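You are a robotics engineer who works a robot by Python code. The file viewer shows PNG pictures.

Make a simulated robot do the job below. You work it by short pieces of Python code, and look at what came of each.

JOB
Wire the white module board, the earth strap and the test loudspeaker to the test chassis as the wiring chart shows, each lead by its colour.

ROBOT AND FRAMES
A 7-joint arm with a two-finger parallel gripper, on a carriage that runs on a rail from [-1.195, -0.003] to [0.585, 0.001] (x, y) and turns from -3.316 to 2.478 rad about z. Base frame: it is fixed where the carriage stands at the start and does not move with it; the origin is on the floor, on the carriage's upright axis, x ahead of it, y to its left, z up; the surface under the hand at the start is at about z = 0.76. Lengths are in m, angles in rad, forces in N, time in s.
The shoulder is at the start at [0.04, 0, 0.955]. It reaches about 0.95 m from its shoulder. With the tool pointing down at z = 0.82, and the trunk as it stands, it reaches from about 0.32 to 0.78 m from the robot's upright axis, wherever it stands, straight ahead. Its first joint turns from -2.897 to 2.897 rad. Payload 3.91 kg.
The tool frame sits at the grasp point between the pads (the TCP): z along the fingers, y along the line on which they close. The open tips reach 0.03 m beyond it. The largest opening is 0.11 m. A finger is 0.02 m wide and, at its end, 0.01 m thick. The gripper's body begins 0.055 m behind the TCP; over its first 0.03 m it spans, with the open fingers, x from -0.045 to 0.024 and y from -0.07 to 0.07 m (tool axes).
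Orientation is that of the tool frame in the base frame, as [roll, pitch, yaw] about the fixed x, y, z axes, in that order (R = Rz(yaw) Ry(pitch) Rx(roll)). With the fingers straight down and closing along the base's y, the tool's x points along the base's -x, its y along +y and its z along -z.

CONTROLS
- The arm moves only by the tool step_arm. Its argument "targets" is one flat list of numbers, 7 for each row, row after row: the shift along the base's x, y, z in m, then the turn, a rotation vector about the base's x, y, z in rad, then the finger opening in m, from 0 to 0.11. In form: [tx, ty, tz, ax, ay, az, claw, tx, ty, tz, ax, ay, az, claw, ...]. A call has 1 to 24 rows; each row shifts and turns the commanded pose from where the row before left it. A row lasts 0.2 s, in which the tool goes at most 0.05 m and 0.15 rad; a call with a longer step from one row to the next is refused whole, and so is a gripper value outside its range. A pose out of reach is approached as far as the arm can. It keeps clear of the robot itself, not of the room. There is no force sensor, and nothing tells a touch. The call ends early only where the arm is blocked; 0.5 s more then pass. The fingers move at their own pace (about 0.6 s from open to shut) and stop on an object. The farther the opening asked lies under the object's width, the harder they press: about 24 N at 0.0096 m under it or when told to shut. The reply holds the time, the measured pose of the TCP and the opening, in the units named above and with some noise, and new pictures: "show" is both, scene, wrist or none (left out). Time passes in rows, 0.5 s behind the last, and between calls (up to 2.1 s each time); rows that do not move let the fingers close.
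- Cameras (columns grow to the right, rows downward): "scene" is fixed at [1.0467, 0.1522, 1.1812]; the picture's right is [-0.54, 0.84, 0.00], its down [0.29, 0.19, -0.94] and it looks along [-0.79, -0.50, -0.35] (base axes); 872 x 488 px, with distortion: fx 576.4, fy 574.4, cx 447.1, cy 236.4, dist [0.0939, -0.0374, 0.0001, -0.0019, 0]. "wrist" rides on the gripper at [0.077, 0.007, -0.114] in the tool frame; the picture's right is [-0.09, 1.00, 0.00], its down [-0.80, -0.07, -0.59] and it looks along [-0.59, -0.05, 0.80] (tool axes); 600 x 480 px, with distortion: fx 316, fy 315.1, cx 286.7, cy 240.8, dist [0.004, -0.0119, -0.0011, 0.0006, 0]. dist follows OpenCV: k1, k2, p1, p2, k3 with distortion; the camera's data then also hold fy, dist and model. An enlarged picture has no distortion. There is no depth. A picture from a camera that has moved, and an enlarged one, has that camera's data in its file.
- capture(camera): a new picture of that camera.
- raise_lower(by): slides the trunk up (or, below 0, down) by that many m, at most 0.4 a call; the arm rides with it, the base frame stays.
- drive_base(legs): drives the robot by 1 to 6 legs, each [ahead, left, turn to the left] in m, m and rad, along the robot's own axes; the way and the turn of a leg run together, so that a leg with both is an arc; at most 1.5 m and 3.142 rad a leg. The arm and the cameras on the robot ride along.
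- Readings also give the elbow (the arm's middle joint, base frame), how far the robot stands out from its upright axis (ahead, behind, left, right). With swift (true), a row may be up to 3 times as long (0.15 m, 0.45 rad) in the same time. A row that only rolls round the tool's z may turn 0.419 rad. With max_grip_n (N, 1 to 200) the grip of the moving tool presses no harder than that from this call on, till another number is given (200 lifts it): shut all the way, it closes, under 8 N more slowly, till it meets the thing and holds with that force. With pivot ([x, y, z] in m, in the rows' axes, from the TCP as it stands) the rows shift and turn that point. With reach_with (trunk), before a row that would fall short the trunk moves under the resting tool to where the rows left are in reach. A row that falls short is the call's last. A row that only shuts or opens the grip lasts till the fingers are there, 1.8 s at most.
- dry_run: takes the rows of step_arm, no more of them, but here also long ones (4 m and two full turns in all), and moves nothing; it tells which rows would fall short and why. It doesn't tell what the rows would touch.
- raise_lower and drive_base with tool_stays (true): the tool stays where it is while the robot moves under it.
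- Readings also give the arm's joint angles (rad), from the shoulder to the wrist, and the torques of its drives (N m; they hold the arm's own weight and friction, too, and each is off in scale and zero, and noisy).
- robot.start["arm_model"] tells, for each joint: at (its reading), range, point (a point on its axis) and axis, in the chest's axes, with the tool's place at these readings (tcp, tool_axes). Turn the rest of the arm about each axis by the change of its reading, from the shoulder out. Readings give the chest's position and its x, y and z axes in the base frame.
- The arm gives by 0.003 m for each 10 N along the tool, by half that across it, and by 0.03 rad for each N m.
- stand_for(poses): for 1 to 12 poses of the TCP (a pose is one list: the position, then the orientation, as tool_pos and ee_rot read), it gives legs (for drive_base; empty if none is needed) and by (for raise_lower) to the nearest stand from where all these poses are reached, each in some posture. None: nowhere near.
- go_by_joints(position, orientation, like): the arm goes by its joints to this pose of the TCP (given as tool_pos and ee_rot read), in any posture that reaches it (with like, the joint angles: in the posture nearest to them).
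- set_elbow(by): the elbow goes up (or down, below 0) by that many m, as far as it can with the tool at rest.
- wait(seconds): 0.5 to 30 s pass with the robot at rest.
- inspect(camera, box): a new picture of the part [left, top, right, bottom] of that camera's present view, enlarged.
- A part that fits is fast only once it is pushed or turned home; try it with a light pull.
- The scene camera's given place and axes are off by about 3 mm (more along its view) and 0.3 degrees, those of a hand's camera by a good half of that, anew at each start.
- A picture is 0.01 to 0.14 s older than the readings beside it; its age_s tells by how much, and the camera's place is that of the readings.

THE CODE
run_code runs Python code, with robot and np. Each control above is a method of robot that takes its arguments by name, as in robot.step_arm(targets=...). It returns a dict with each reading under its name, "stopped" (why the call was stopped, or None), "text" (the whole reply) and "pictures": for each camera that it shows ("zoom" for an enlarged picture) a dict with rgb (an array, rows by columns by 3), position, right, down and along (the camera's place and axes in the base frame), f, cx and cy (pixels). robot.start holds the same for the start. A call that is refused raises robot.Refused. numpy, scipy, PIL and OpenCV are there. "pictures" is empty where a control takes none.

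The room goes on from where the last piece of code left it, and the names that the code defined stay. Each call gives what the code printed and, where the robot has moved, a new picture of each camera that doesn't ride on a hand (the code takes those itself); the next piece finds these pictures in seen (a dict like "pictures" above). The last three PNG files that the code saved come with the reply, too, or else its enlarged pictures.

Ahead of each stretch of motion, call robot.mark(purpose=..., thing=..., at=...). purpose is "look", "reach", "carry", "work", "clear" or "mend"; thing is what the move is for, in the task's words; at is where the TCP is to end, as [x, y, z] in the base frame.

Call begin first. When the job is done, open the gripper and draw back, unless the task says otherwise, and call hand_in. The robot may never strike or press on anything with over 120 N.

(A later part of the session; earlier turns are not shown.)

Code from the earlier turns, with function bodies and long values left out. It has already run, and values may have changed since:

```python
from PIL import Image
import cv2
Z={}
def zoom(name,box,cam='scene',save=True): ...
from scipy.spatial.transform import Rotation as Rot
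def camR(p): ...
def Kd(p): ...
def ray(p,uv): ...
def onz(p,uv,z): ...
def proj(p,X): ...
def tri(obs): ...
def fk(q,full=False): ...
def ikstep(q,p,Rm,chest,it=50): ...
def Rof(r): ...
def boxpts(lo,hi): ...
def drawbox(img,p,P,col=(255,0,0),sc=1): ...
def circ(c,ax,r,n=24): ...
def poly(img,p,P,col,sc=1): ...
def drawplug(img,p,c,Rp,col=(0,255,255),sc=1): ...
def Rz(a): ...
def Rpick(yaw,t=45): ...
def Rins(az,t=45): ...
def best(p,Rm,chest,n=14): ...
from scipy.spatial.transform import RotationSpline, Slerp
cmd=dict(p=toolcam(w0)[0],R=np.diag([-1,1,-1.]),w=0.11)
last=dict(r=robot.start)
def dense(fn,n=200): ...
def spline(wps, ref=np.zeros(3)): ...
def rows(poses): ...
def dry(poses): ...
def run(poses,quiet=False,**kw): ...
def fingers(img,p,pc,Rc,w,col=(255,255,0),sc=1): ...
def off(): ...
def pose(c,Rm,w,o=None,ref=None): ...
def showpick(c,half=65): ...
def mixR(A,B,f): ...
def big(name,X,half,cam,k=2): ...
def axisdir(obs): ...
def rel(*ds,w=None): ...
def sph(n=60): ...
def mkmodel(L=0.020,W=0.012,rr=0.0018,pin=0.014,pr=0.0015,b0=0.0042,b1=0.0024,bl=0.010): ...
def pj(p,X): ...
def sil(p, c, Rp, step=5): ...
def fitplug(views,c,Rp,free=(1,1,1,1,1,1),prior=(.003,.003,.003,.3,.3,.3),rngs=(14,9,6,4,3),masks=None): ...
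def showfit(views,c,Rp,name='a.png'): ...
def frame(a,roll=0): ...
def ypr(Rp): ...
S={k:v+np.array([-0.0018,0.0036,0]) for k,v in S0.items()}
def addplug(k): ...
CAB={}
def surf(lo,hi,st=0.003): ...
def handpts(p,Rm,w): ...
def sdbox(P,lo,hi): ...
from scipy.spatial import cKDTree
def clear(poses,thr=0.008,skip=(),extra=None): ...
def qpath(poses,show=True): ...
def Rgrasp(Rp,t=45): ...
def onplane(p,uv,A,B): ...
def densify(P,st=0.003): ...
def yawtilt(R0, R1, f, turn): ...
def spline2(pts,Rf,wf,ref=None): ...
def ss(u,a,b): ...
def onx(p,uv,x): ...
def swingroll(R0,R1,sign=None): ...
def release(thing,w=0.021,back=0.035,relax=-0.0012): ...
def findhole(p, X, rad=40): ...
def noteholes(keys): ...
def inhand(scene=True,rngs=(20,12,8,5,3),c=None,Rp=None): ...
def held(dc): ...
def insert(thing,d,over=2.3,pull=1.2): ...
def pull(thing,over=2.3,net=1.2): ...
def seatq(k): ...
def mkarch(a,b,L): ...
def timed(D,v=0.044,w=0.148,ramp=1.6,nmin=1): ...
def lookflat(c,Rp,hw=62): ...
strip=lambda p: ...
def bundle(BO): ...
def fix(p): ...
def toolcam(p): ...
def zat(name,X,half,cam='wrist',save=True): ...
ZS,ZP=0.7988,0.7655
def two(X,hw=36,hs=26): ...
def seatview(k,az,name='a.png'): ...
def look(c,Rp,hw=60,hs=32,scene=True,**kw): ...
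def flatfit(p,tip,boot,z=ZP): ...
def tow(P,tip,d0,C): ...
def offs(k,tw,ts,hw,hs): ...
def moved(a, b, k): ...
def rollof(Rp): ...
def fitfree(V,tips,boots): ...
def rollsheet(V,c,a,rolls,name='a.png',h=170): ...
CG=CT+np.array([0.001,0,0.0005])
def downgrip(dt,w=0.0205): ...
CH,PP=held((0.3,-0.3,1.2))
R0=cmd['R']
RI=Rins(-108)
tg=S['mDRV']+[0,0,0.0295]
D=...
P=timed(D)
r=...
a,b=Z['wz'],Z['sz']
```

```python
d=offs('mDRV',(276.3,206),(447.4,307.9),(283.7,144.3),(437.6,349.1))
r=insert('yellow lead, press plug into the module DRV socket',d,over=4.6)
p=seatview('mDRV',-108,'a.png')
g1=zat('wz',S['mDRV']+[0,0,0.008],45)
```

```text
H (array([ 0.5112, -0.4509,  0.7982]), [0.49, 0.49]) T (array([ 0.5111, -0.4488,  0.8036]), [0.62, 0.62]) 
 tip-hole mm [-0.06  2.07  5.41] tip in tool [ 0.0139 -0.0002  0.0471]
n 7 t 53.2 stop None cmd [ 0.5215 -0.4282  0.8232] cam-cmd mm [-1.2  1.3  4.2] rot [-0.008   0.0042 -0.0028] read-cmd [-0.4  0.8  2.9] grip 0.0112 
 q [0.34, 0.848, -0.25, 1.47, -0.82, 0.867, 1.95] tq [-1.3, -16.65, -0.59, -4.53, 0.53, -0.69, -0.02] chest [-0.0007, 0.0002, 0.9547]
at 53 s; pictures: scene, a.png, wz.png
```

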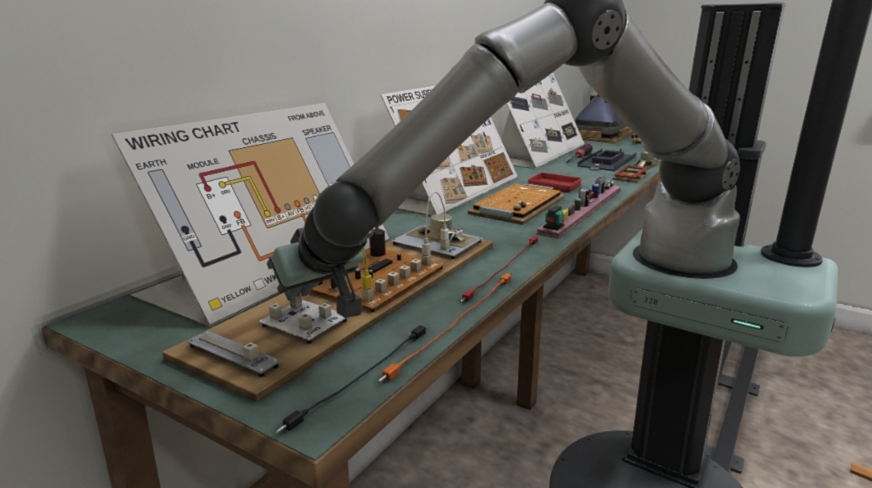

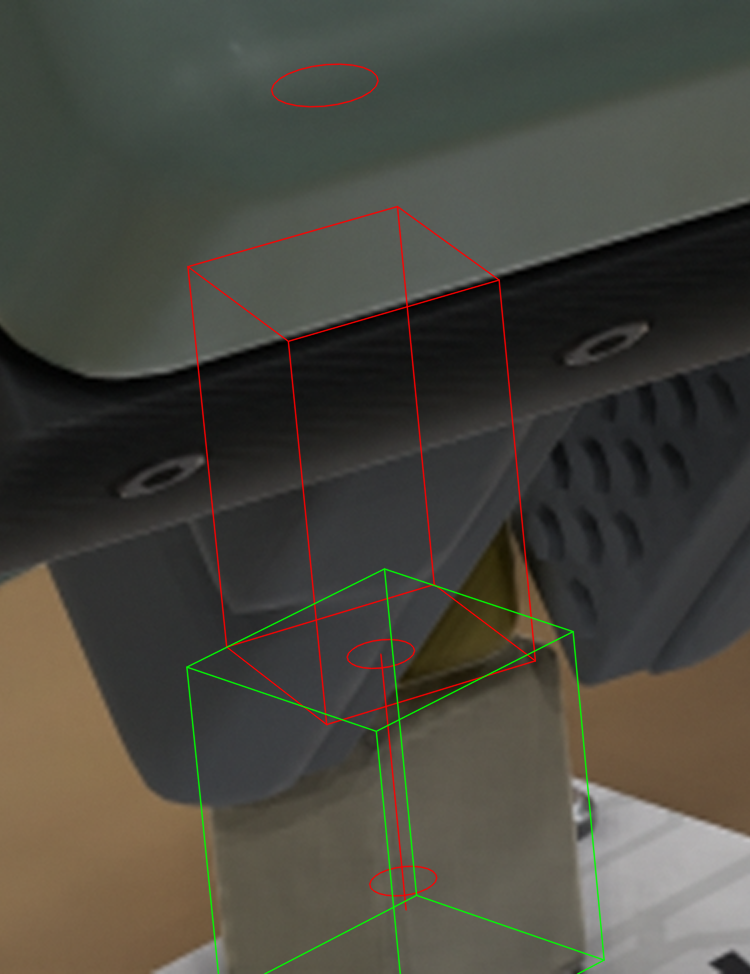

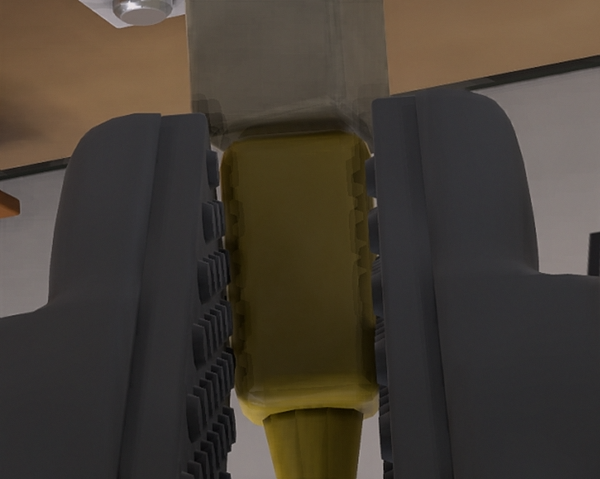

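```python
def pullcheck(thing,k,over=4.2,net=1.0):
    a=zat('pa',S[k]+[0,0,0.002],28,save=False);box=None
    u=proj(fix(last['w']),S[k]+[0,0,0.002]);box=[int(u[0]-28),int(u[1]-22),int(u[0]+28),int(u[1]+22)]
    a=zoom('pa',box,'wrist',False);r=pull(thing,over,net);b=zoom('pb',box,'wrist',False)
    Image.fromarray(np.hstack([a['rgb'],b['rgb']])).save('b.png')
    f=lambda p,s:cv2.cvtColor(p['rgb'],cv2.COLOR_RGB2GRAY).astype(np.float32)[s]
    m=cv2.matchTemplate(f(b,np.s_[0:200,100:500]),f(a,np.s_[30:150,140:460]),cv2.TM_CCOEFF_NORMED);_,v,_,l=cv2.minMaxLoc(m)
    print('socket shift in the hand picture, mm',round((l[1]-30)/20,2),round((l[0]-40)/20,2),'match',round(v,2));return (l[1]-30)/20
s=pullcheck('yellow lead, light pull on the plug in the module DRV socket','mDRV')
addplug('mDRV');CAB['yellow']=mkarch('cDRV','mDRV',0.188)
if abs(s)<0.4:
    r=release('yellow lead, right plug',relax=-0.001)
    Image.fromarray(last['w']['rgb']).save('c.png')
```

```text
n 2 t 53.8 stop None cmd [ 0.5215 -0.4282  0.8284] cam-cmd mm [-0.8  0.9 -0.5] rot [-0.0005  0.0032  0.0001] read-cmd [-0.4  0.6 -2.1] grip 0.0112 
 q [0.344, 0.845, -0.246, 1.471, -0.813, 0.867, 1.941] tq [-1.05, -23.61, -1.43, -6.58, -0.4, -0.12, -0.11] chest [0.0, -0.0002, 0.9554]
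socket shift in the hand picture, mm 0.0 0.0 match 0.97
n 4 t 55.0 stop None cmd [ 0.5291 -0.4047  0.8521] cam-cmd mm [-0.9  2.4 -0.9] rot [0.0012 0.0038 0.0013] read-cmd [-1.5  1.3 -0.4] grip 0.0211 
 q [0.304, 0.796, -0.239, 1.484, -0.796, 0.92, 1.934] tq [0.67, -21.43, -2.3, -6.01, -0.42, 0.25, -0.09] chest [0.0, -0.0002, 0.9555]
at 55 s; pictures: scene, b.png, c.png
```

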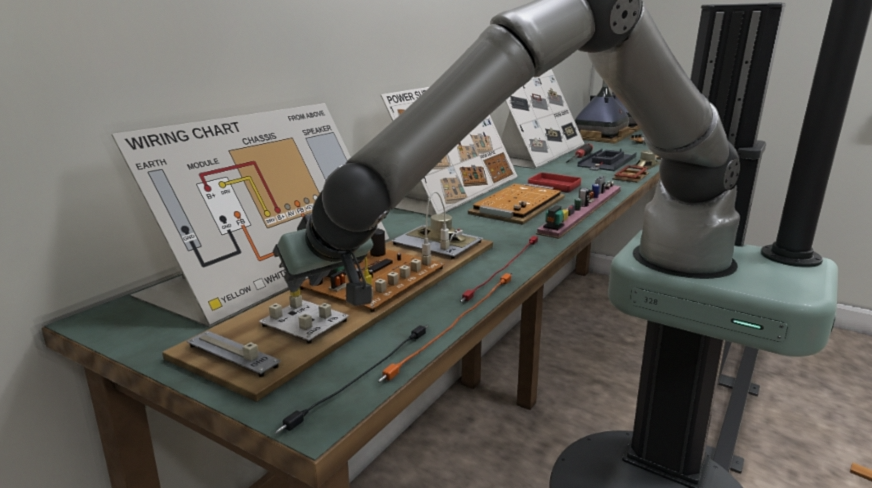

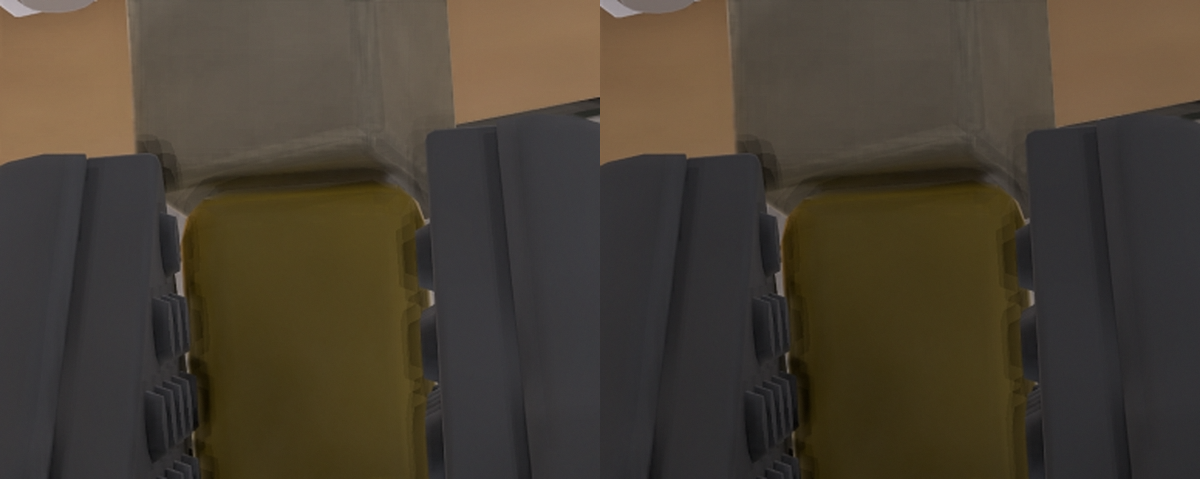

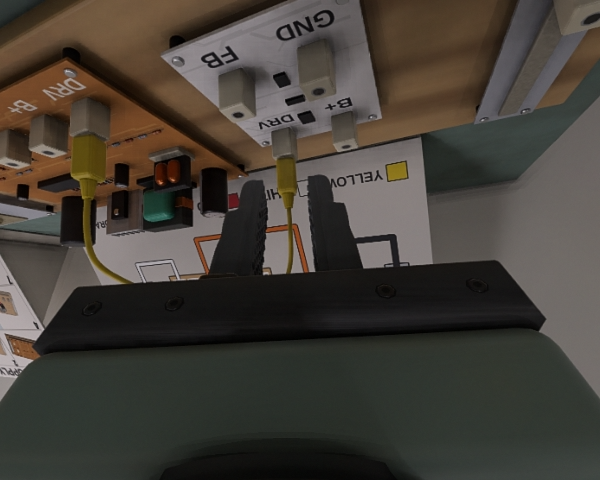

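```python
def swingvia(R0,R1,zv,sign=None):
    # the fingers' direction bends by way of zv while the hand rolls evenly
    z0,z1=R0[:,2],R1[:,2];zv=np.array(zv,float);zv/=np.linalg.norm(zv);zc=2*zv-0.5*(z0+z1)
    us=np.linspace(0,1,101);Rl=[R0];zp_=z0
    for u in us[1:]:
        z=(1-u)**2*z0+2*u*(1-u)*zc+u*u*z1;z/=np.linalg.norm(z);ax=np.cross(zp_,z);n=np.linalg.norm(ax)
        Rl.append(Rot.from_rotvec(ax/max(n,1e-12)*np.arcsin(min(1,n))).as_matrix()@Rl[-1]);zp_=z
    ph=Rot.from_matrix(Rl[-1].T@R1).as_rotvec()[2]
    if sign is not None and ph*sign<0: ph+=sign*2*np.pi
    print('roll',round(np.degrees(ph)));sl=Slerp(us,Rot.from_matrix(Rl))
    return lambda f,g=None:sl(np.clip(f,0,1)).as_matrix()@Rz(ph*(f if g is None else g))
cR=np.array([0.3179,-0.2681,ZP]);RR=frame(np.array([1,0.035,0]))
OFF=np.array([-0.0005,0.0008,-0.0008])
RG=Rpick(2);F=swingvia(cmd['R'],RG,(0.2,-0.2,-1))
D,d=spline2([(0.505,-0.36,0.86),(0.43,-0.30,0.85),(0.335,-0.27,0.815),cR+[0,0,0.022]],lambda u:F(ss(u,0.05,0.95)),lambda u:0.022,CG)
P=timed(D);print(len(P));clear(P,0.02,skip=('table',));Q=qpath(P+[pose(cR,RG,0.022,ref=CG)]);r=dry(P+[pose(cR,RG,0.022,ref=CG)]);print(Q.round(2)[::2])
```

```text
roll 78
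16
near: {}
q end [1.73 0.53 0.6  2.52 1.76 0.46 0.15] min [ 0.29  0.24 -0.24  1.5  -0.8   0.35  0.15] max [1.75 0.78 0.65 2.52 1.76 0.93 2.02] maxstep 0.33 err 0.0
every row is in reach
[[ 0.29  0.78 -0.24  1.5  -0.8   0.93  1.94  0.  ]
 [ 0.32  0.62 -0.17  1.62 -0.64  0.88  1.99  0.  ]
 [ 0.41  0.51 -0.11  1.74 -0.47  0.76  2.02  0.  ]
 [ 0.54  0.39 -0.04  1.9  -0.26  0.62  2.    0.  ]
 [ 0.73  0.3   0.07  2.07  0.03  0.48  1.87  0.  ]
 [ 1.06  0.25  0.3   2.23  0.49  0.37  1.53  0.  ]
 [ 1.5   0.26  0.59  2.39  1.14  0.37  0.93  0.  ]
 [ 1.75  0.41  0.64  2.52  1.6   0.49  0.4   0.  ]
 [ 1.73  0.53  0.6   2.52  1.76  0.46  0.15  0.  ]]
at 55 s; pictures: scene
```

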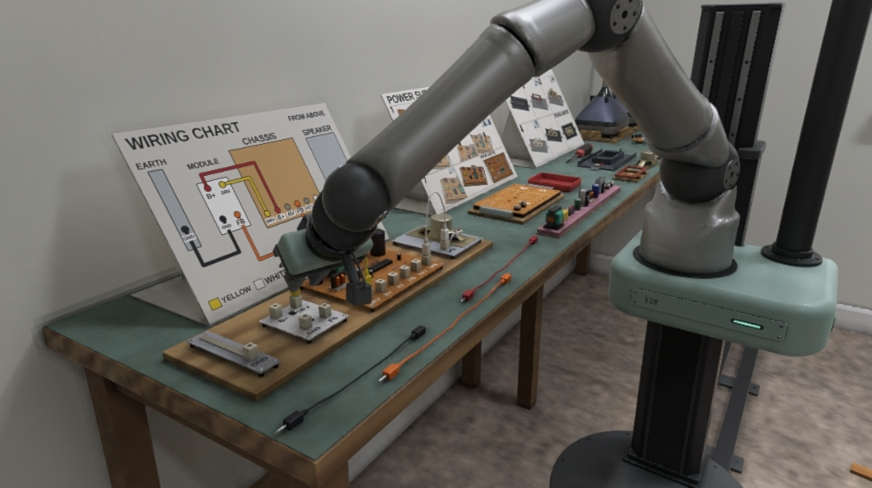

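```python
robot.mark(purpose='reach',thing='red lead, right plug',at=[float(x) for x in cR-RG@CG])
r=run(P)
cR,RR=lookflat(cR,RR)
zat('sz',cR+[0,0,0.012],40,'scene')
p=Z['sz'];pc,Rc=toolcam(last['w']);img=cv2.resize(p['rgb'],None,fx=1.5,fy=1.5,interpolation=cv2.INTER_CUBIC)
drawplug(img,p,cR,RR,(0,255,255),1.5);fingers(img,p,pc,Rc,0.022,sc=1.5);Image.fromarray(img).save('b.png')
zat('s16',np.array([0.45,-0.41,0.84]),120,'scene')
```

```text
n 16 t 58.7 stop None cmd [ 0.3002 -0.2695  0.8116] cam-cmd mm [-2.9  2.1  0.1] rot [-0.0033 -0.0022 -0.0024] read-cmd [-1.8  3.1 -0.4] grip 0.0226 
 q [1.78, 0.449, 0.653, 2.532, 1.658, 0.473, 0.293] tq [0.24, -11.03, 1.63, -3.7, 0.18, 0.48, -0.05] chest [0.0001, -0.0, 0.9554]
plug [ 0.3173 -0.2676  0.7655] [ 3. -0.  0.] err 1.76 minus CT mm [  2.8  -0.7 -22.6]
at 59 s; pictures: scene, sz.png, b.png, s16.png
```

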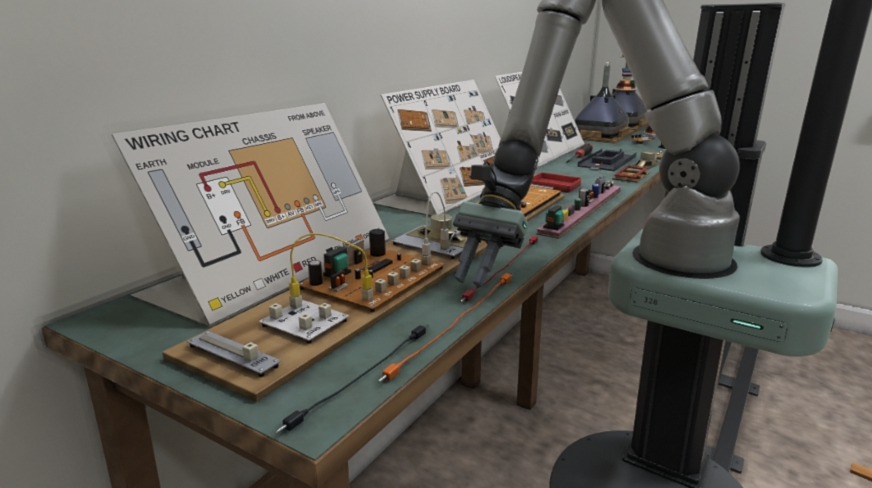

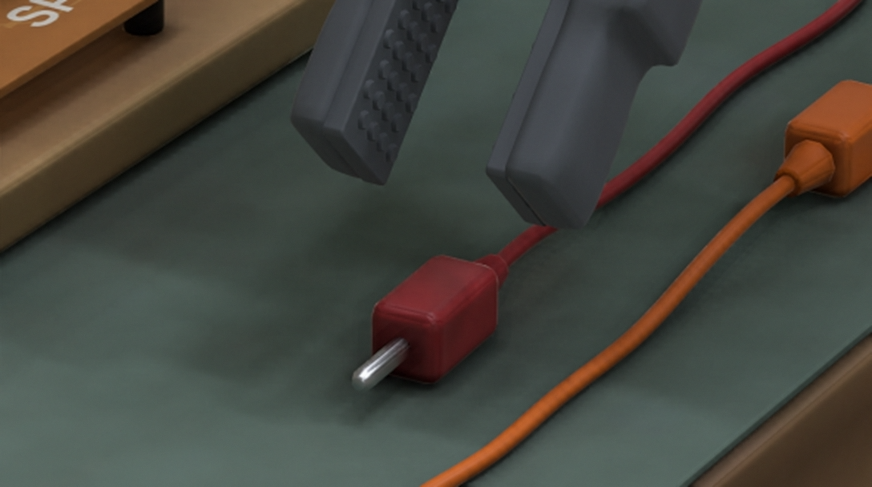

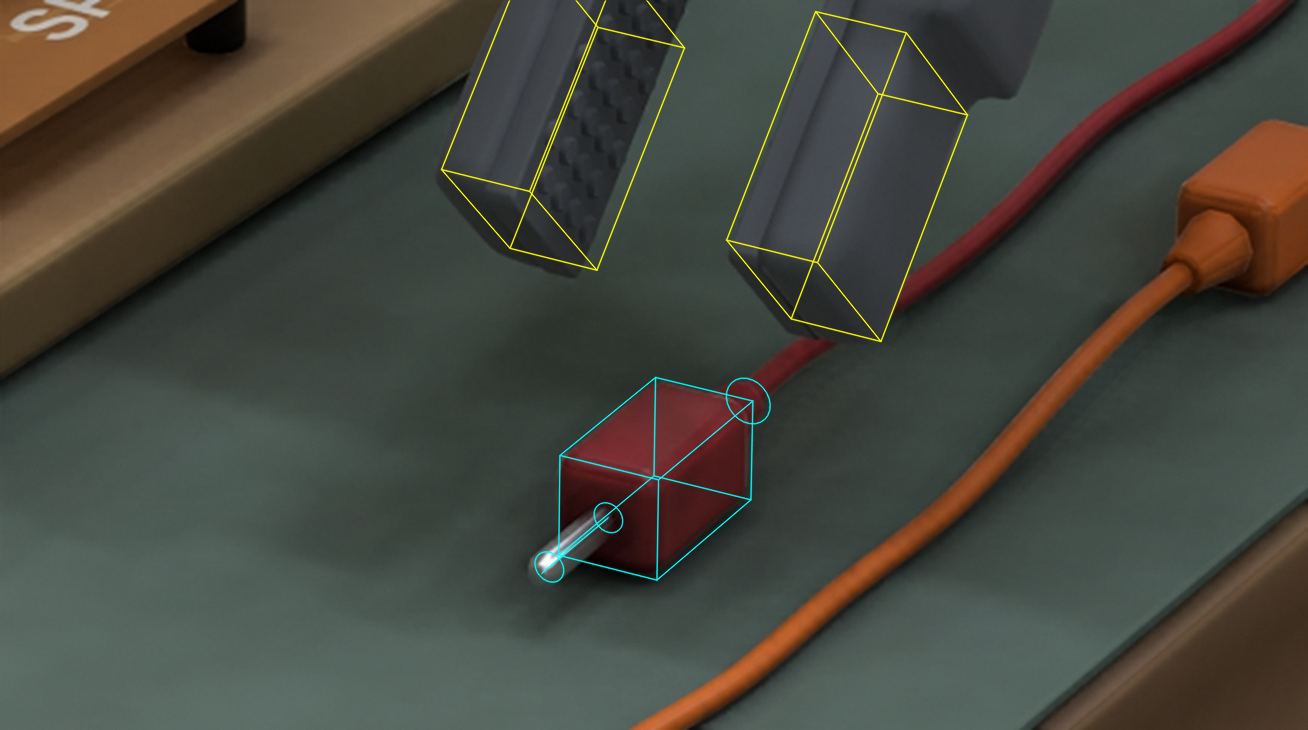

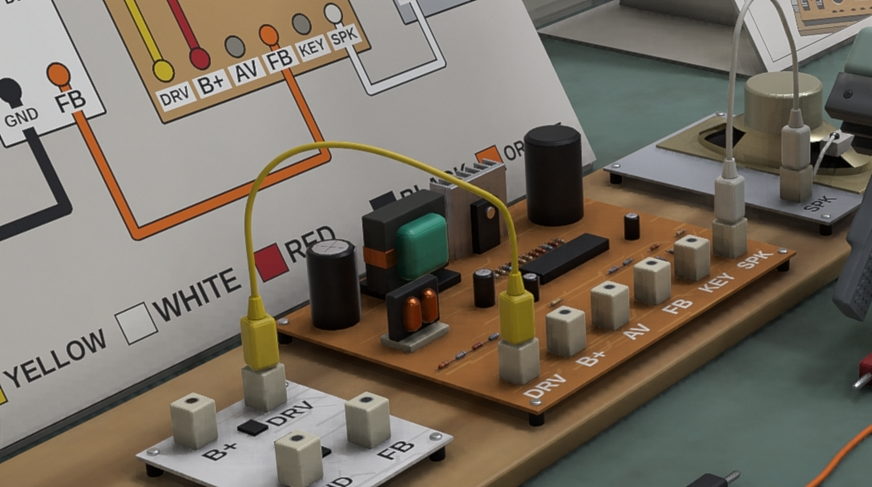

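```python
print('orange cable',[onz(Z['sz'],u,0.761) for u in [(480,462),(560,393),(640,335)]])
def flatgrip(dd,w=0.018):
    dd=np.array(dd)*1e-3;p0=cmd['p'].copy();lat=dd*[1,1,0];ax=dd*[0,0,1];Rg=cmd['R']
    return run([(p0+lat*g+ax*f,Rg,w) for f,g in ((0.25,0.7),(0.68,1),(0.94,1),(1,1))]+[(p0+dd,Rg,0)])
r=flatgrip((2.0,-1.0,-21.4))
c,Rp=inhand()
```

```text
orange cable [array([ 0.3464, -0.2432,  0.761 ]), array([ 0.3211, -0.2442,  0.761 ]), array([ 0.2978, -0.2435,  0.761 ])]
n 5 t 60.3 stop None cmd [ 0.3022 -0.2705  0.7902] cam-cmd mm [-1.8  1.5  0.3] rot [-0.0024 -0.0036 -0.0017] read-cmd [-2.7 -0.3 -1.7] grip 0.0111 
 q [1.742, 0.531, 0.613, 2.522, 1.768, 0.461, 0.145] tq [0.2, -12.07, 1.99, -3.05, 0.25, 0.46, -0.07] chest [0.0, -0.0001, 0.9554]
plug [ 0.3184 -0.268   0.7664] [1.6 0.9 0.1] err 0.64 in tool mm [ 0.2 -0.5  0.9] rel ypr [-0.3  1.1  0.2]
at 60 s; pictures: scene, a.png
```

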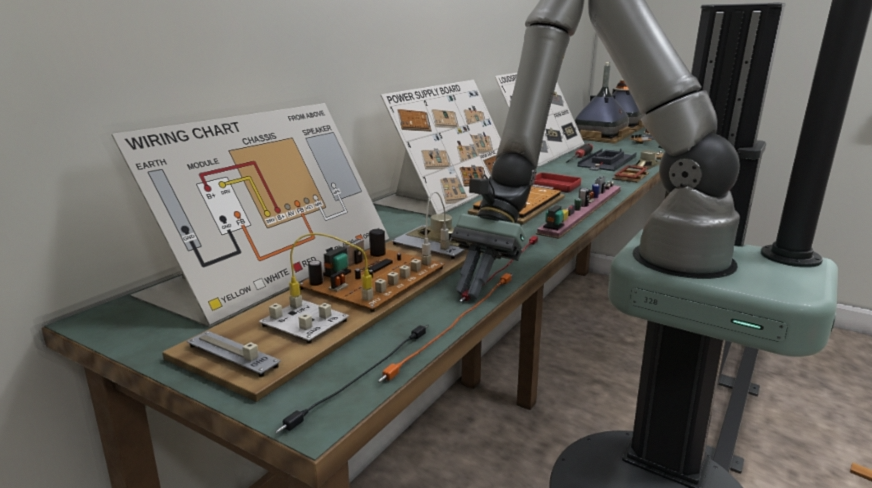

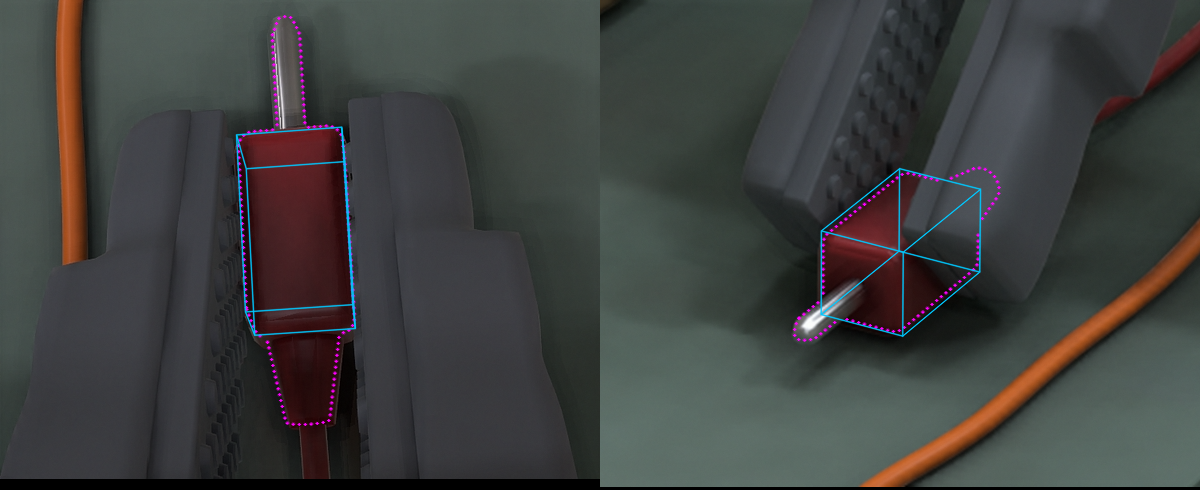

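```python
CH,PP=held((0.4,-0.3,1.0));OFF=np.array([-0.0015,0.001,-0.0003])
def pitchyaw(yaw0,turn,f,g):
    return Rz(np.radians(turn)*g)@mixR(Rpick(yaw0),Rins(yaw0+180),f)
RI=Rins(-97);tg=S['cB']+[0,0,0.0295]
D,d=spline2([(0.34,-0.268,0.80),(0.40,-0.28,0.828),(0.406,-0.335,0.835),tg],lambda u:pitchyaw(2,81,ss(u,0.04,0.62),ss(u,0.35,0.97)),lambda u:0,CH)
print(d,np.abs(D[-1][1]-RI).max())
P=timed(D);print(len(P));clear(P,0.02,extra=PP,skip=('table','wood'));Q=qpath(P);tow(D,(0.006,-0.2846),0.312,CH);r=dry(P)
if 'every row' in r['text']:
    robot.mark(purpose='carry',thing='red lead, right plug to the chassis B+ socket',at=[float(x) for x in S['cB']+[0,0,0.01]-RI@CH])
    r=run(P)
    two(S['cB']+[0,0,0.008],40,30)
```

```text
[0.     0.1957 0.5232 0.7946 1.    ] 3.3306690738754696e-16
20
near: {('f+', 'plug cDRV'): (8.3, 19), ('f+', 'cable yellow'): (14.6, 19), ('plug', 'cB'): (5.2, 19), ('plug', 'plug cDRV'): (19.2, 19), ('f+', 'cB'): (19.6, 19), ('f-', 'cB'): (19.8, 19)}
q end [ 0.34  0.5  -0.19  2.07 -1.25  0.67  2.26] min [ 0.29  0.27 -0.19  1.7  -1.25  0.32  0.26] max [1.74 0.67 0.68 2.51 1.71 1.29 2.55] maxstep 0.56 err 0.0
free tip -> [ 0.1998 -0.2849] dist 0.226 dir 156.0
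every row is in reach
n 20 t 64.8 stop None cmd [ 0.4091 -0.3537  0.8468] cam-cmd mm [-0.9  0.4 -0.4] rot [ 0.0028 -0.0003 -0.0005] read-cmd [-1.4  0.8  0.2] grip 0.0111 
 q [0.309, 0.497, -0.225, 2.079, -1.232, 0.654, 2.253] tq [0.31, -15.51, -1.81, -4.88, -0.22, 0.39, -0.08] chest [0.0, -0.0001, 0.9557]
at 65 s; pictures: scene, a.png, b.png
```

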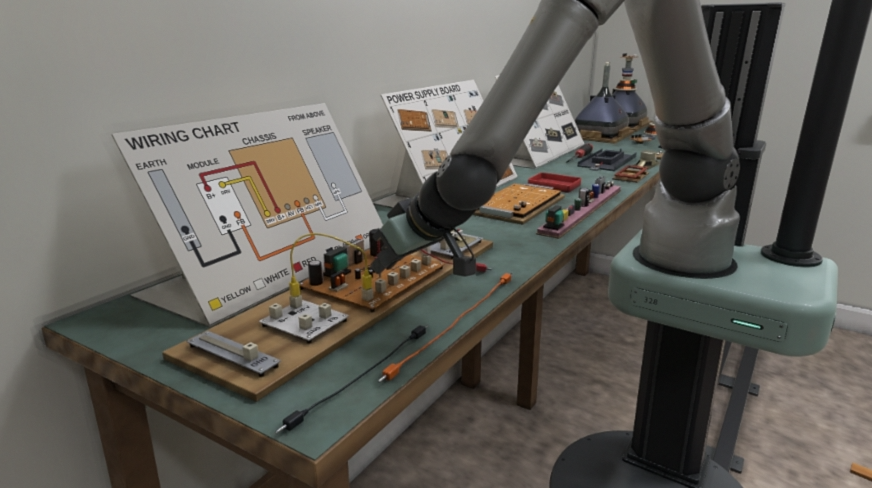

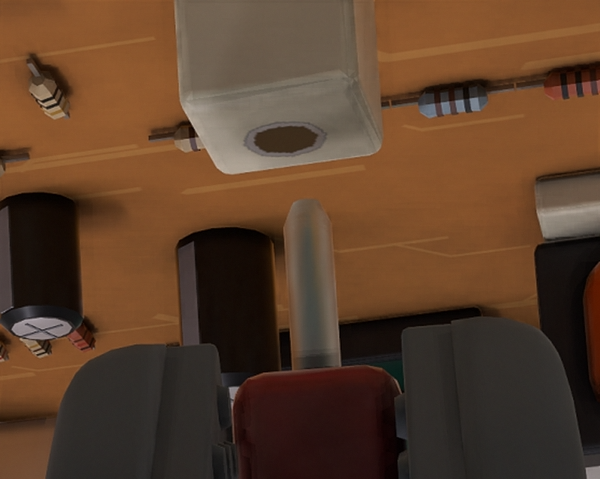

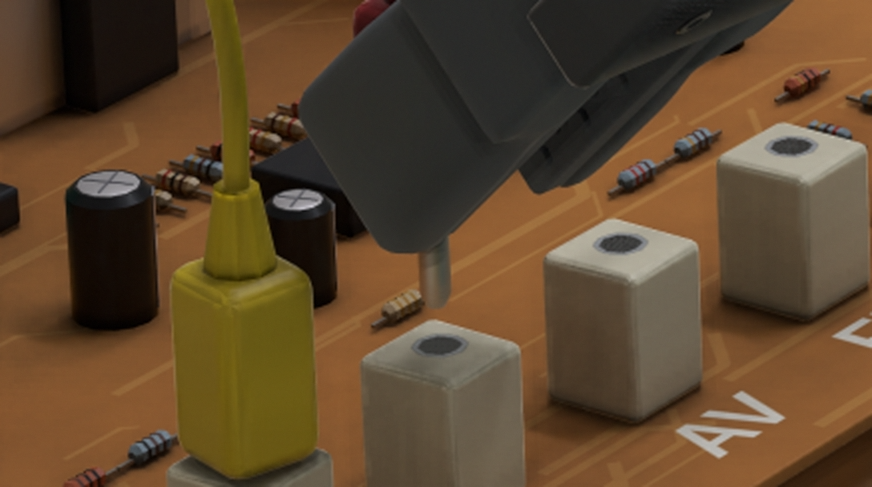

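```python
d=offs('cB',(305.5,204),(436,307),(285.7,139.3),(439,345))
assert np.abs(d[:2]).max()<2.5 and 3<d[2]<7
r=insert('red lead, press plug into the chassis B+ socket',d,over=4.5)
p=seatview('cB',-97,'a.png')
g1=zat('wz',S['cB']+[0,0,0.008],45)
```

```text
H (array([ 0.4037, -0.3774,  0.7985]), [0.24, 0.24]) T (array([ 0.4051, -0.3765,  0.8039]), [0.39, 0.39]) 
 tip-hole mm [1.36 0.92 5.4 ] tip in tool [ 0.0134 -0.0003  0.0467]
n 7 t 66.5 stop None cmd [ 0.4078 -0.3547  0.8229] cam-cmd mm [-1.2  1.4  2.8] rot [-0.0061 -0.0025 -0.0021] read-cmd [-1.4  0.6  3.4] grip 0.0111 
 q [0.312, 0.543, -0.222, 2.087, -1.302, 0.641, 2.346] tq [0.98, -10.61, -1.4, -2.67, 0.69, -0.3, -0.14] chest [-0.0003, 0.0003, 0.9556]
at 67 s; pictures: scene, a.png, wz.png
```

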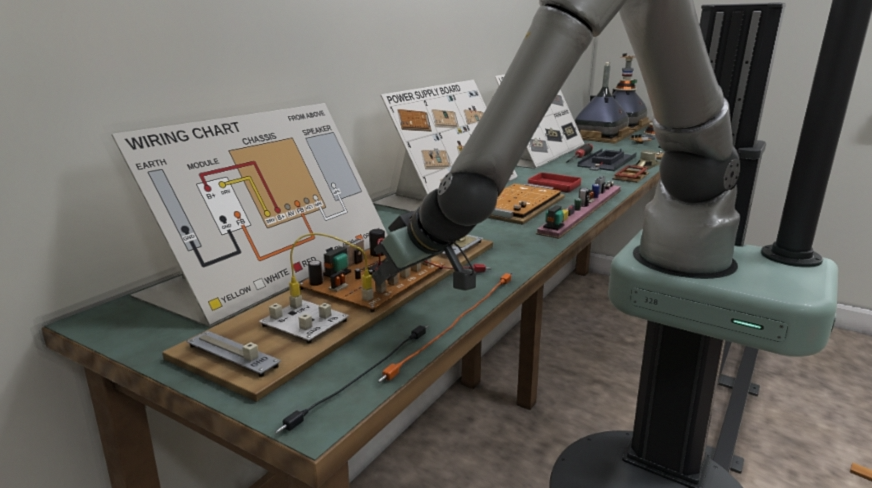

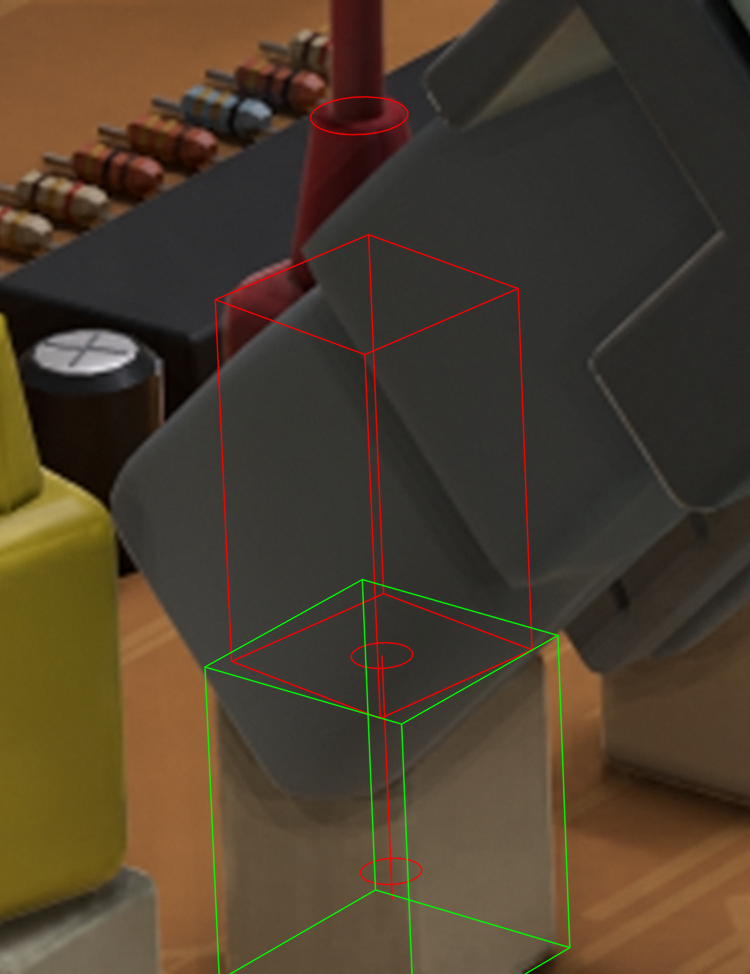

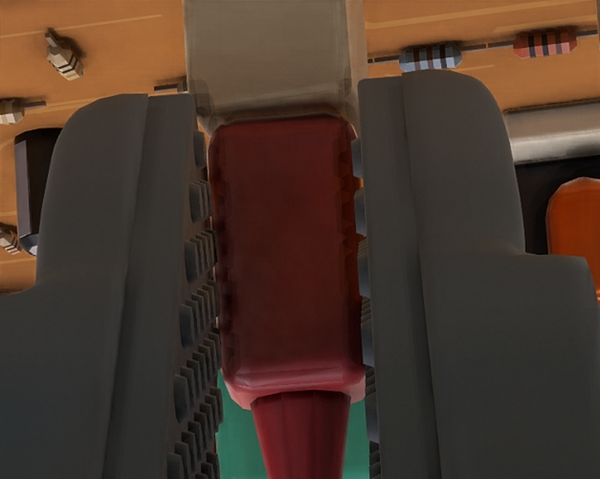

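```python
s=pullcheck('red lead, light pull on the plug in the chassis B+ socket','cB')
addplug('cB')
if abs(s)<0.4:
    r=release('red lead, right plug',w=0.019,relax=-0.001)
    Image.fromarray(last['w']['rgb']).save('c.png')
    zat('sz',np.array([0.225,-0.3,0.77]),32,'scene')
```

```text
n 2 t 67.3 stop None cmd [ 0.4078 -0.3547  0.8281] cam-cmd mm [-1.1 -0.1 -0.7] rot [ 0.0034 -0.0015  0.0002] read-cmd [-1.4  0.3 -1.6] grip 0.0111 
 q [0.318, 0.538, -0.218, 2.086, -1.29, 0.635, 2.328] tq [1.95, -17.39, -2.37, -4.89, -0.2, 0.87, -0.09] chest [0.0002, -0.0001, 0.9553]
socket shift in the hand picture, mm 0.05 0.0 match 0.96
n 4 t 68.6 stop None cmd [ 0.4108 -0.3301  0.8519] cam-cmd mm [-1.2  1.3  0.1] rot [ 0.0027 -0.0028 -0.0002] read-cmd [-2.3 -0.5 -0.7] grip 0.0189 
 q [0.286, 0.464, -0.192, 2.11, -1.22, 0.695, 2.274] tq [-0.29, -15.65, -1.41, -4.72, -0.3, 0.43, -0.05] chest [0.0, -0.0001, 0.9554]
at 69 s; pictures: scene, b.png, c.png, sz.png
```

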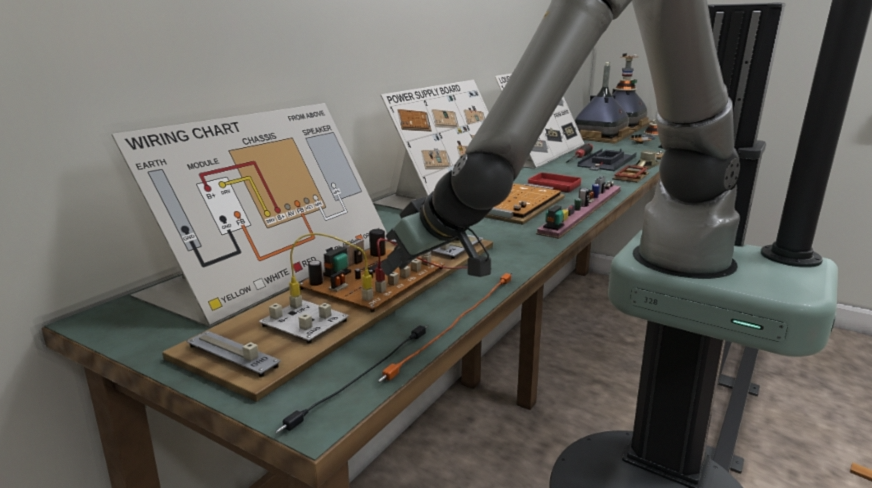

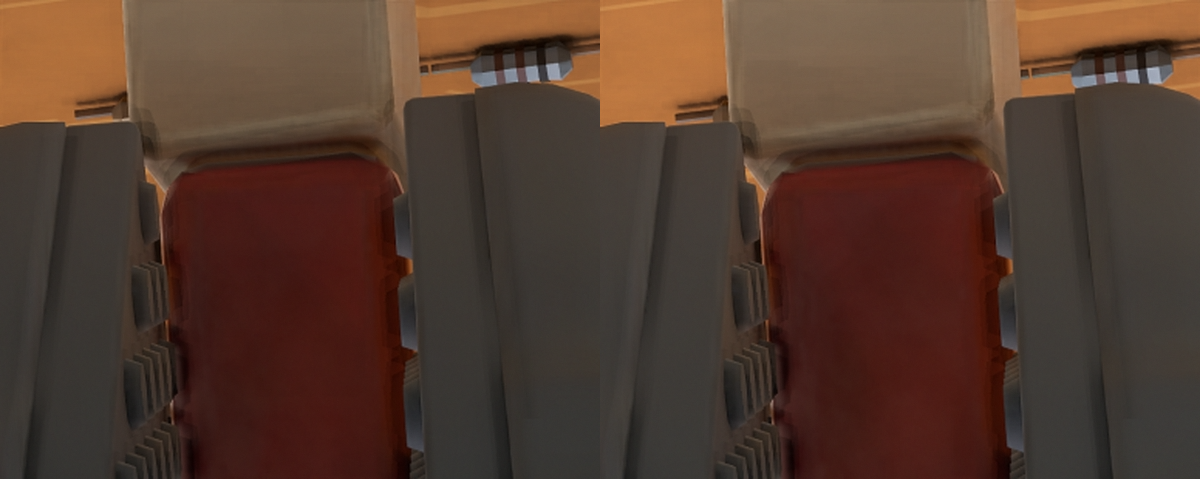

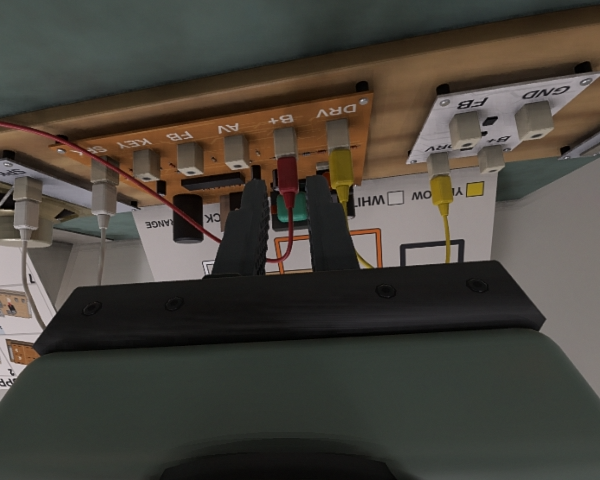

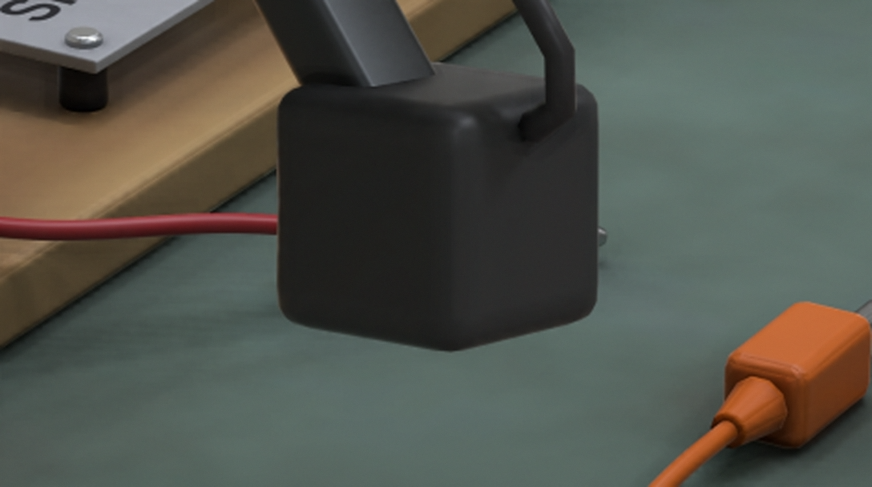

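```python
p=Z['sz']
for z in (0.761,0.7655):print('tip',z,onz(p,(604,237),z))
for u in [(278,225),(150,224),(0,227)]:print(u,[onz(p,u,z).round(3) for z in (0.766,0.775,0.785)])
w=fix(last['w']);ps_=zat('s17',np.array([0.31,-0.34,0.81]),75,'scene')
def redpts(p):
    I=p['rgb'].astype(int);m=(I[...,0]>1.7*I[...,1])&(I[...,0]>55)&(I[...,2]>0.85*I[...,1]);yy,xx=np.nonzero(m);return np.c_[xx,yy]
tr=cKDTree(redpts(ps_));cab=[]
for u in [(2,123),(40,132),(90,153),(140,183),(190,220),(215,238),(278,257),(291,230)]:
    o,v=ray(w,u);ts=np.linspace(0.1,0.35,500);X=o+ts[:,None]*v;dd=tr.query(proj(ps_,X))[0];ok=dd<1
    print(u,X[ok].min(0).round(3) if ok.any() else None,X[ok].max(0).round(3) if ok.any() else dd.min())
```

```text
tip 0.761 [ 0.1917 -0.2923  0.761 ]
tip 0.7655 [ 0.2009 -0.2875  0.7655]
(278, 225) [array([ 0.222, -0.325,  0.766]), array([ 0.24 , -0.315,  0.775]), array([ 0.26 , -0.303,  0.785])]
(150, 224) [array([ 0.231, -0.34 ,  0.766]), array([ 0.249, -0.329,  0.775]), array([ 0.268, -0.317,  0.785])]
(0, 227) [array([ 0.243, -0.356,  0.766]), array([ 0.26 , -0.345,  0.775]), array([ 0.279, -0.333,  0.785])]
(2, 123) [ 0.201 -0.361  0.749] [ 0.326 -0.27   0.819]
(40, 132) [ 0.24  -0.357  0.764] [ 0.327 -0.283  0.815]
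(90, 153) [ 0.27  -0.367  0.779] [ 0.292 -0.344  0.792]
(140, 183) [ 0.298 -0.382  0.799] [ 0.309 -0.367  0.805]
(190, 220) [ 0.285 -0.48   0.804] [ 0.289 -0.471  0.806]
(215, 238) [ 0.328 -0.439  0.832] [ 0.35  -0.387  0.842]
(278, 257) [ 0.392 -0.39   0.858] [ 0.392 -0.386  0.858]
(291, 230) [ 0.403 -0.381  0.843] [ 0.418 -0.289  0.86 ]
at 69 s; pictures: s17.png
```

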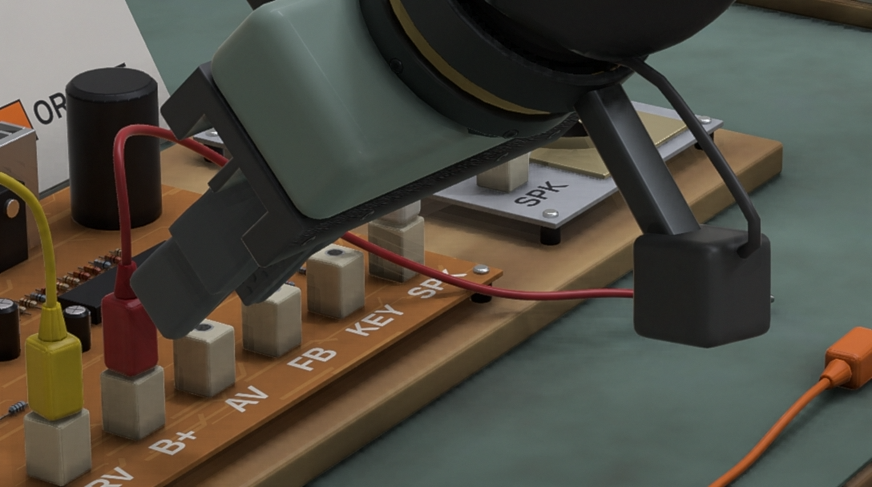

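```python
CAB['red']=densify([(0.4044,-0.3766,0.829),(0.403,-0.379,0.846),(0.39,-0.387,0.858),(0.35,-0.387,0.84),(0.303,-0.372,0.803),(0.28,-0.356,0.785),(0.252,-0.336,0.772),(0.23,-0.32,0.766)])
def CTof(t,fw=0.0042,up=0.0042):
    t=np.radians(t);a=np.array([np.cos(t),0,np.sin(t)]);u=np.array([np.sin(t),0,-np.cos(t)])
    return np.array([-0.01,0,0.03])+fw*a+up*u
print(CTof(45),CG)
cq=np.array([0.216,-0.306,ZP])
for t in (20,28,35,45):
    for hd in (131,150,165,180):
        print(t,hd,end=' ');clear([pose(cq,Rpick(hd,t),0.025,ref=CTof(t))],0.01,skip=('table',))
```

```text
[-0.0041  0.      0.03  ] [-0.0036  0.      0.0294]
20 131 near: {('rail', 'cable white'): (10.0, 0), ('body', 'cable white'): (2.5, 0), ('box', 'cable white'): (8.7, 0), ('flange', 'cable white'): (-0.3, 0)}
20 150 near: {('flange', 'cable white'): (7.3, 0)}
20 165 near: {('body', 'cable white'): (2.7, 0), ('f-', 'cable red'): (9.5, 0)}
20 180 near: {('f-', 'cable red'): (6.3, 0)}
28 131 near: {('rail', 'plug sSPK'): (5.1, 0), ('rail', 'cable white'): (8.7, 0), ('body', 'cable white'): (2.7, 0), ('box', 'plug cSPK'): (4.4, 0), ('box', 'cable white'): (1.0, 0), ('flange', 'cable white'): (-0.0, 0)}
28 150 near: {('body', 'cable white'): (1.6, 0), ('flange', 'cable white'): (2.8, 0)}
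28 165 near: {('body', 'cable white'): (-0.7, 0), ('f-', 'cable red'): (8.2, 0)}
28 180 near: {('rail', 'plug cSPK'): (8.9, 0), ('f-', 'cable red'): (5.1, 0)}
35 131 near: {('rail', 'plug sSPK'): (4.1, 0), ('rail', 'cable white'): (8.3, 0), ('body', 'cable white'): (0.8, 0), ('box', 'plug cSPK'): (-3.5, 0), ('box', 'cable white'): (0.7, 0), ('flange', 'cable white'): (-0.4, 0)}
35 150 near: {('body', 'cable white'): (-0.5, 0), ('box', 'plug cSPK'): (6.0, 0), ('flange', 'cable white'): (2.0, 0), ('f-', 'wood'): (9.5, 0)}
35 165 near: {('rail', 'plug cSPK'): (8.3, 0), ('rail', 'cable white'): (5.7, 0), ('body', 'cable white'): (-0.1, 0), ('f-', 'cable red'): (6.9, 0)}
35 180 near: {('rail', 'plug cSPK'): (6.3, 0), ('f-', 'cable red'): (4.1, 0)}
45 131 near: {('rail', 'plug sSPK'): (5.0, 0), ('rail', 'plug cSPK'): (3.1, 0), ('rail', 'cable white'): (9.4, 0), ('body', 'plug cSPK'): (-2.2, 0), ('body', 'cable white'): (0.5, 0), ('box', 'cSPK'): (-0.1, 0), ('box', 'plug cSPK'): (-3.9, 0), ('box', 'cable white'): (-0.3, 0), ('box', 'cable red'): (4.9, 0), ('flange', 'cable white'): (1.7, 0), ('f-', 'wood'): (7.5, 0)}
45 150 near: {('rail', 'plug cSPK'): (-0.4, 0), ('rail', 'cable white'): (4.4, 0), ('body', 'plug cSPK'): (-3.2, 0), ('body', 'cable white'): (0.9, 0), ('box', 'cSPK'): (6.6, 0), ('box', 'plug cSPK'): (5.9, 0), ('box', 'cable red'): (5.2, 0), ('flange', 'cable white'): (2.5, 0), ('f-', 'wood'): (7.5, 0), ('f-', 'cable red'): (8.9, 0)}
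45 165 near: {('rail', 'plug cSPK'): (-4.6, 0), ('rail', 'cable white'): (0.4, 0), ('body', 'plug cSPK'): (1.0, 0), ('body', 'cable white'): (-0.5, 0), ('f-', 'wood'): (8.2, 0), ('f-', 'cable red'): (5.1, 0)}
45 180 near: {('rail', 'plug cSPK'): (6.3, 0), ('f-', 'cable red'): (2.4, 0)}
at 69 s; pictures: none, as the robot has not moved
```

```python
OFF=np.array([-0.001,0.0008,-0.0004])
RG=Rpick(142,24);F=swingroll(cmd['R'],RG)
D,d=spline2([(0.37,-0.305,0.848),(0.28,-0.278,0.84),(0.214,-0.294,0.80)],lambda u:F(ss(u,0.0,0.9)),lambda u:0.023,CG)
P=timed(D);print(len(P));clear(P,0.02,skip=('table',));Q=qpath(P);r=dry(P)
if 'every row' in r['text']:
    robot.mark(purpose='reach',thing='red lead, left plug',at=[float(x) for x in cq-RG@CG])
    r=run(P)
    Image.fromarray(last['w']['rgb']).save('c.png')
    zat('wz',cq,70,'wrist');zat('sz',cq,34,'scene')
```

```text
swing 60 roll -68
13
near: {('rail', 'cable white'): (14.2, 12), ('body', 'cable white'): (3.1, 12), ('flange', 'cable white'): (16.1, 12)}
q end [ 1.07  0.42  0.13  2.1  -0.19  1.04 -0.14] min [ 0.29  0.28 -0.17  2.08 -1.17  0.71 -0.14] max [ 1.07  0.44  0.15  2.14 -0.18  1.07  2.2 ] maxstep 0.25 err 0.0
every row is in reach
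n 13 t 71.6 stop None cmd [ 0.2218 -0.3001  0.8287] cam-cmd mm [-0.2  0.5 -0.8] rot [ 0.0026 -0.0024  0.001 ] read-cmd [-2.5  1.8 -2. ] grip 0.023 
 q [1.077, 0.424, 0.134, 2.107, -0.194, 1.03, -0.147] tq [0.56, -14.93, -0.38, -4.47, -0.02, 0.33, -0.06] chest [-0.0011, -0.0006, 0.9556]
at 72 s; pictures: scene, c.png, wz.png, sz.png
```

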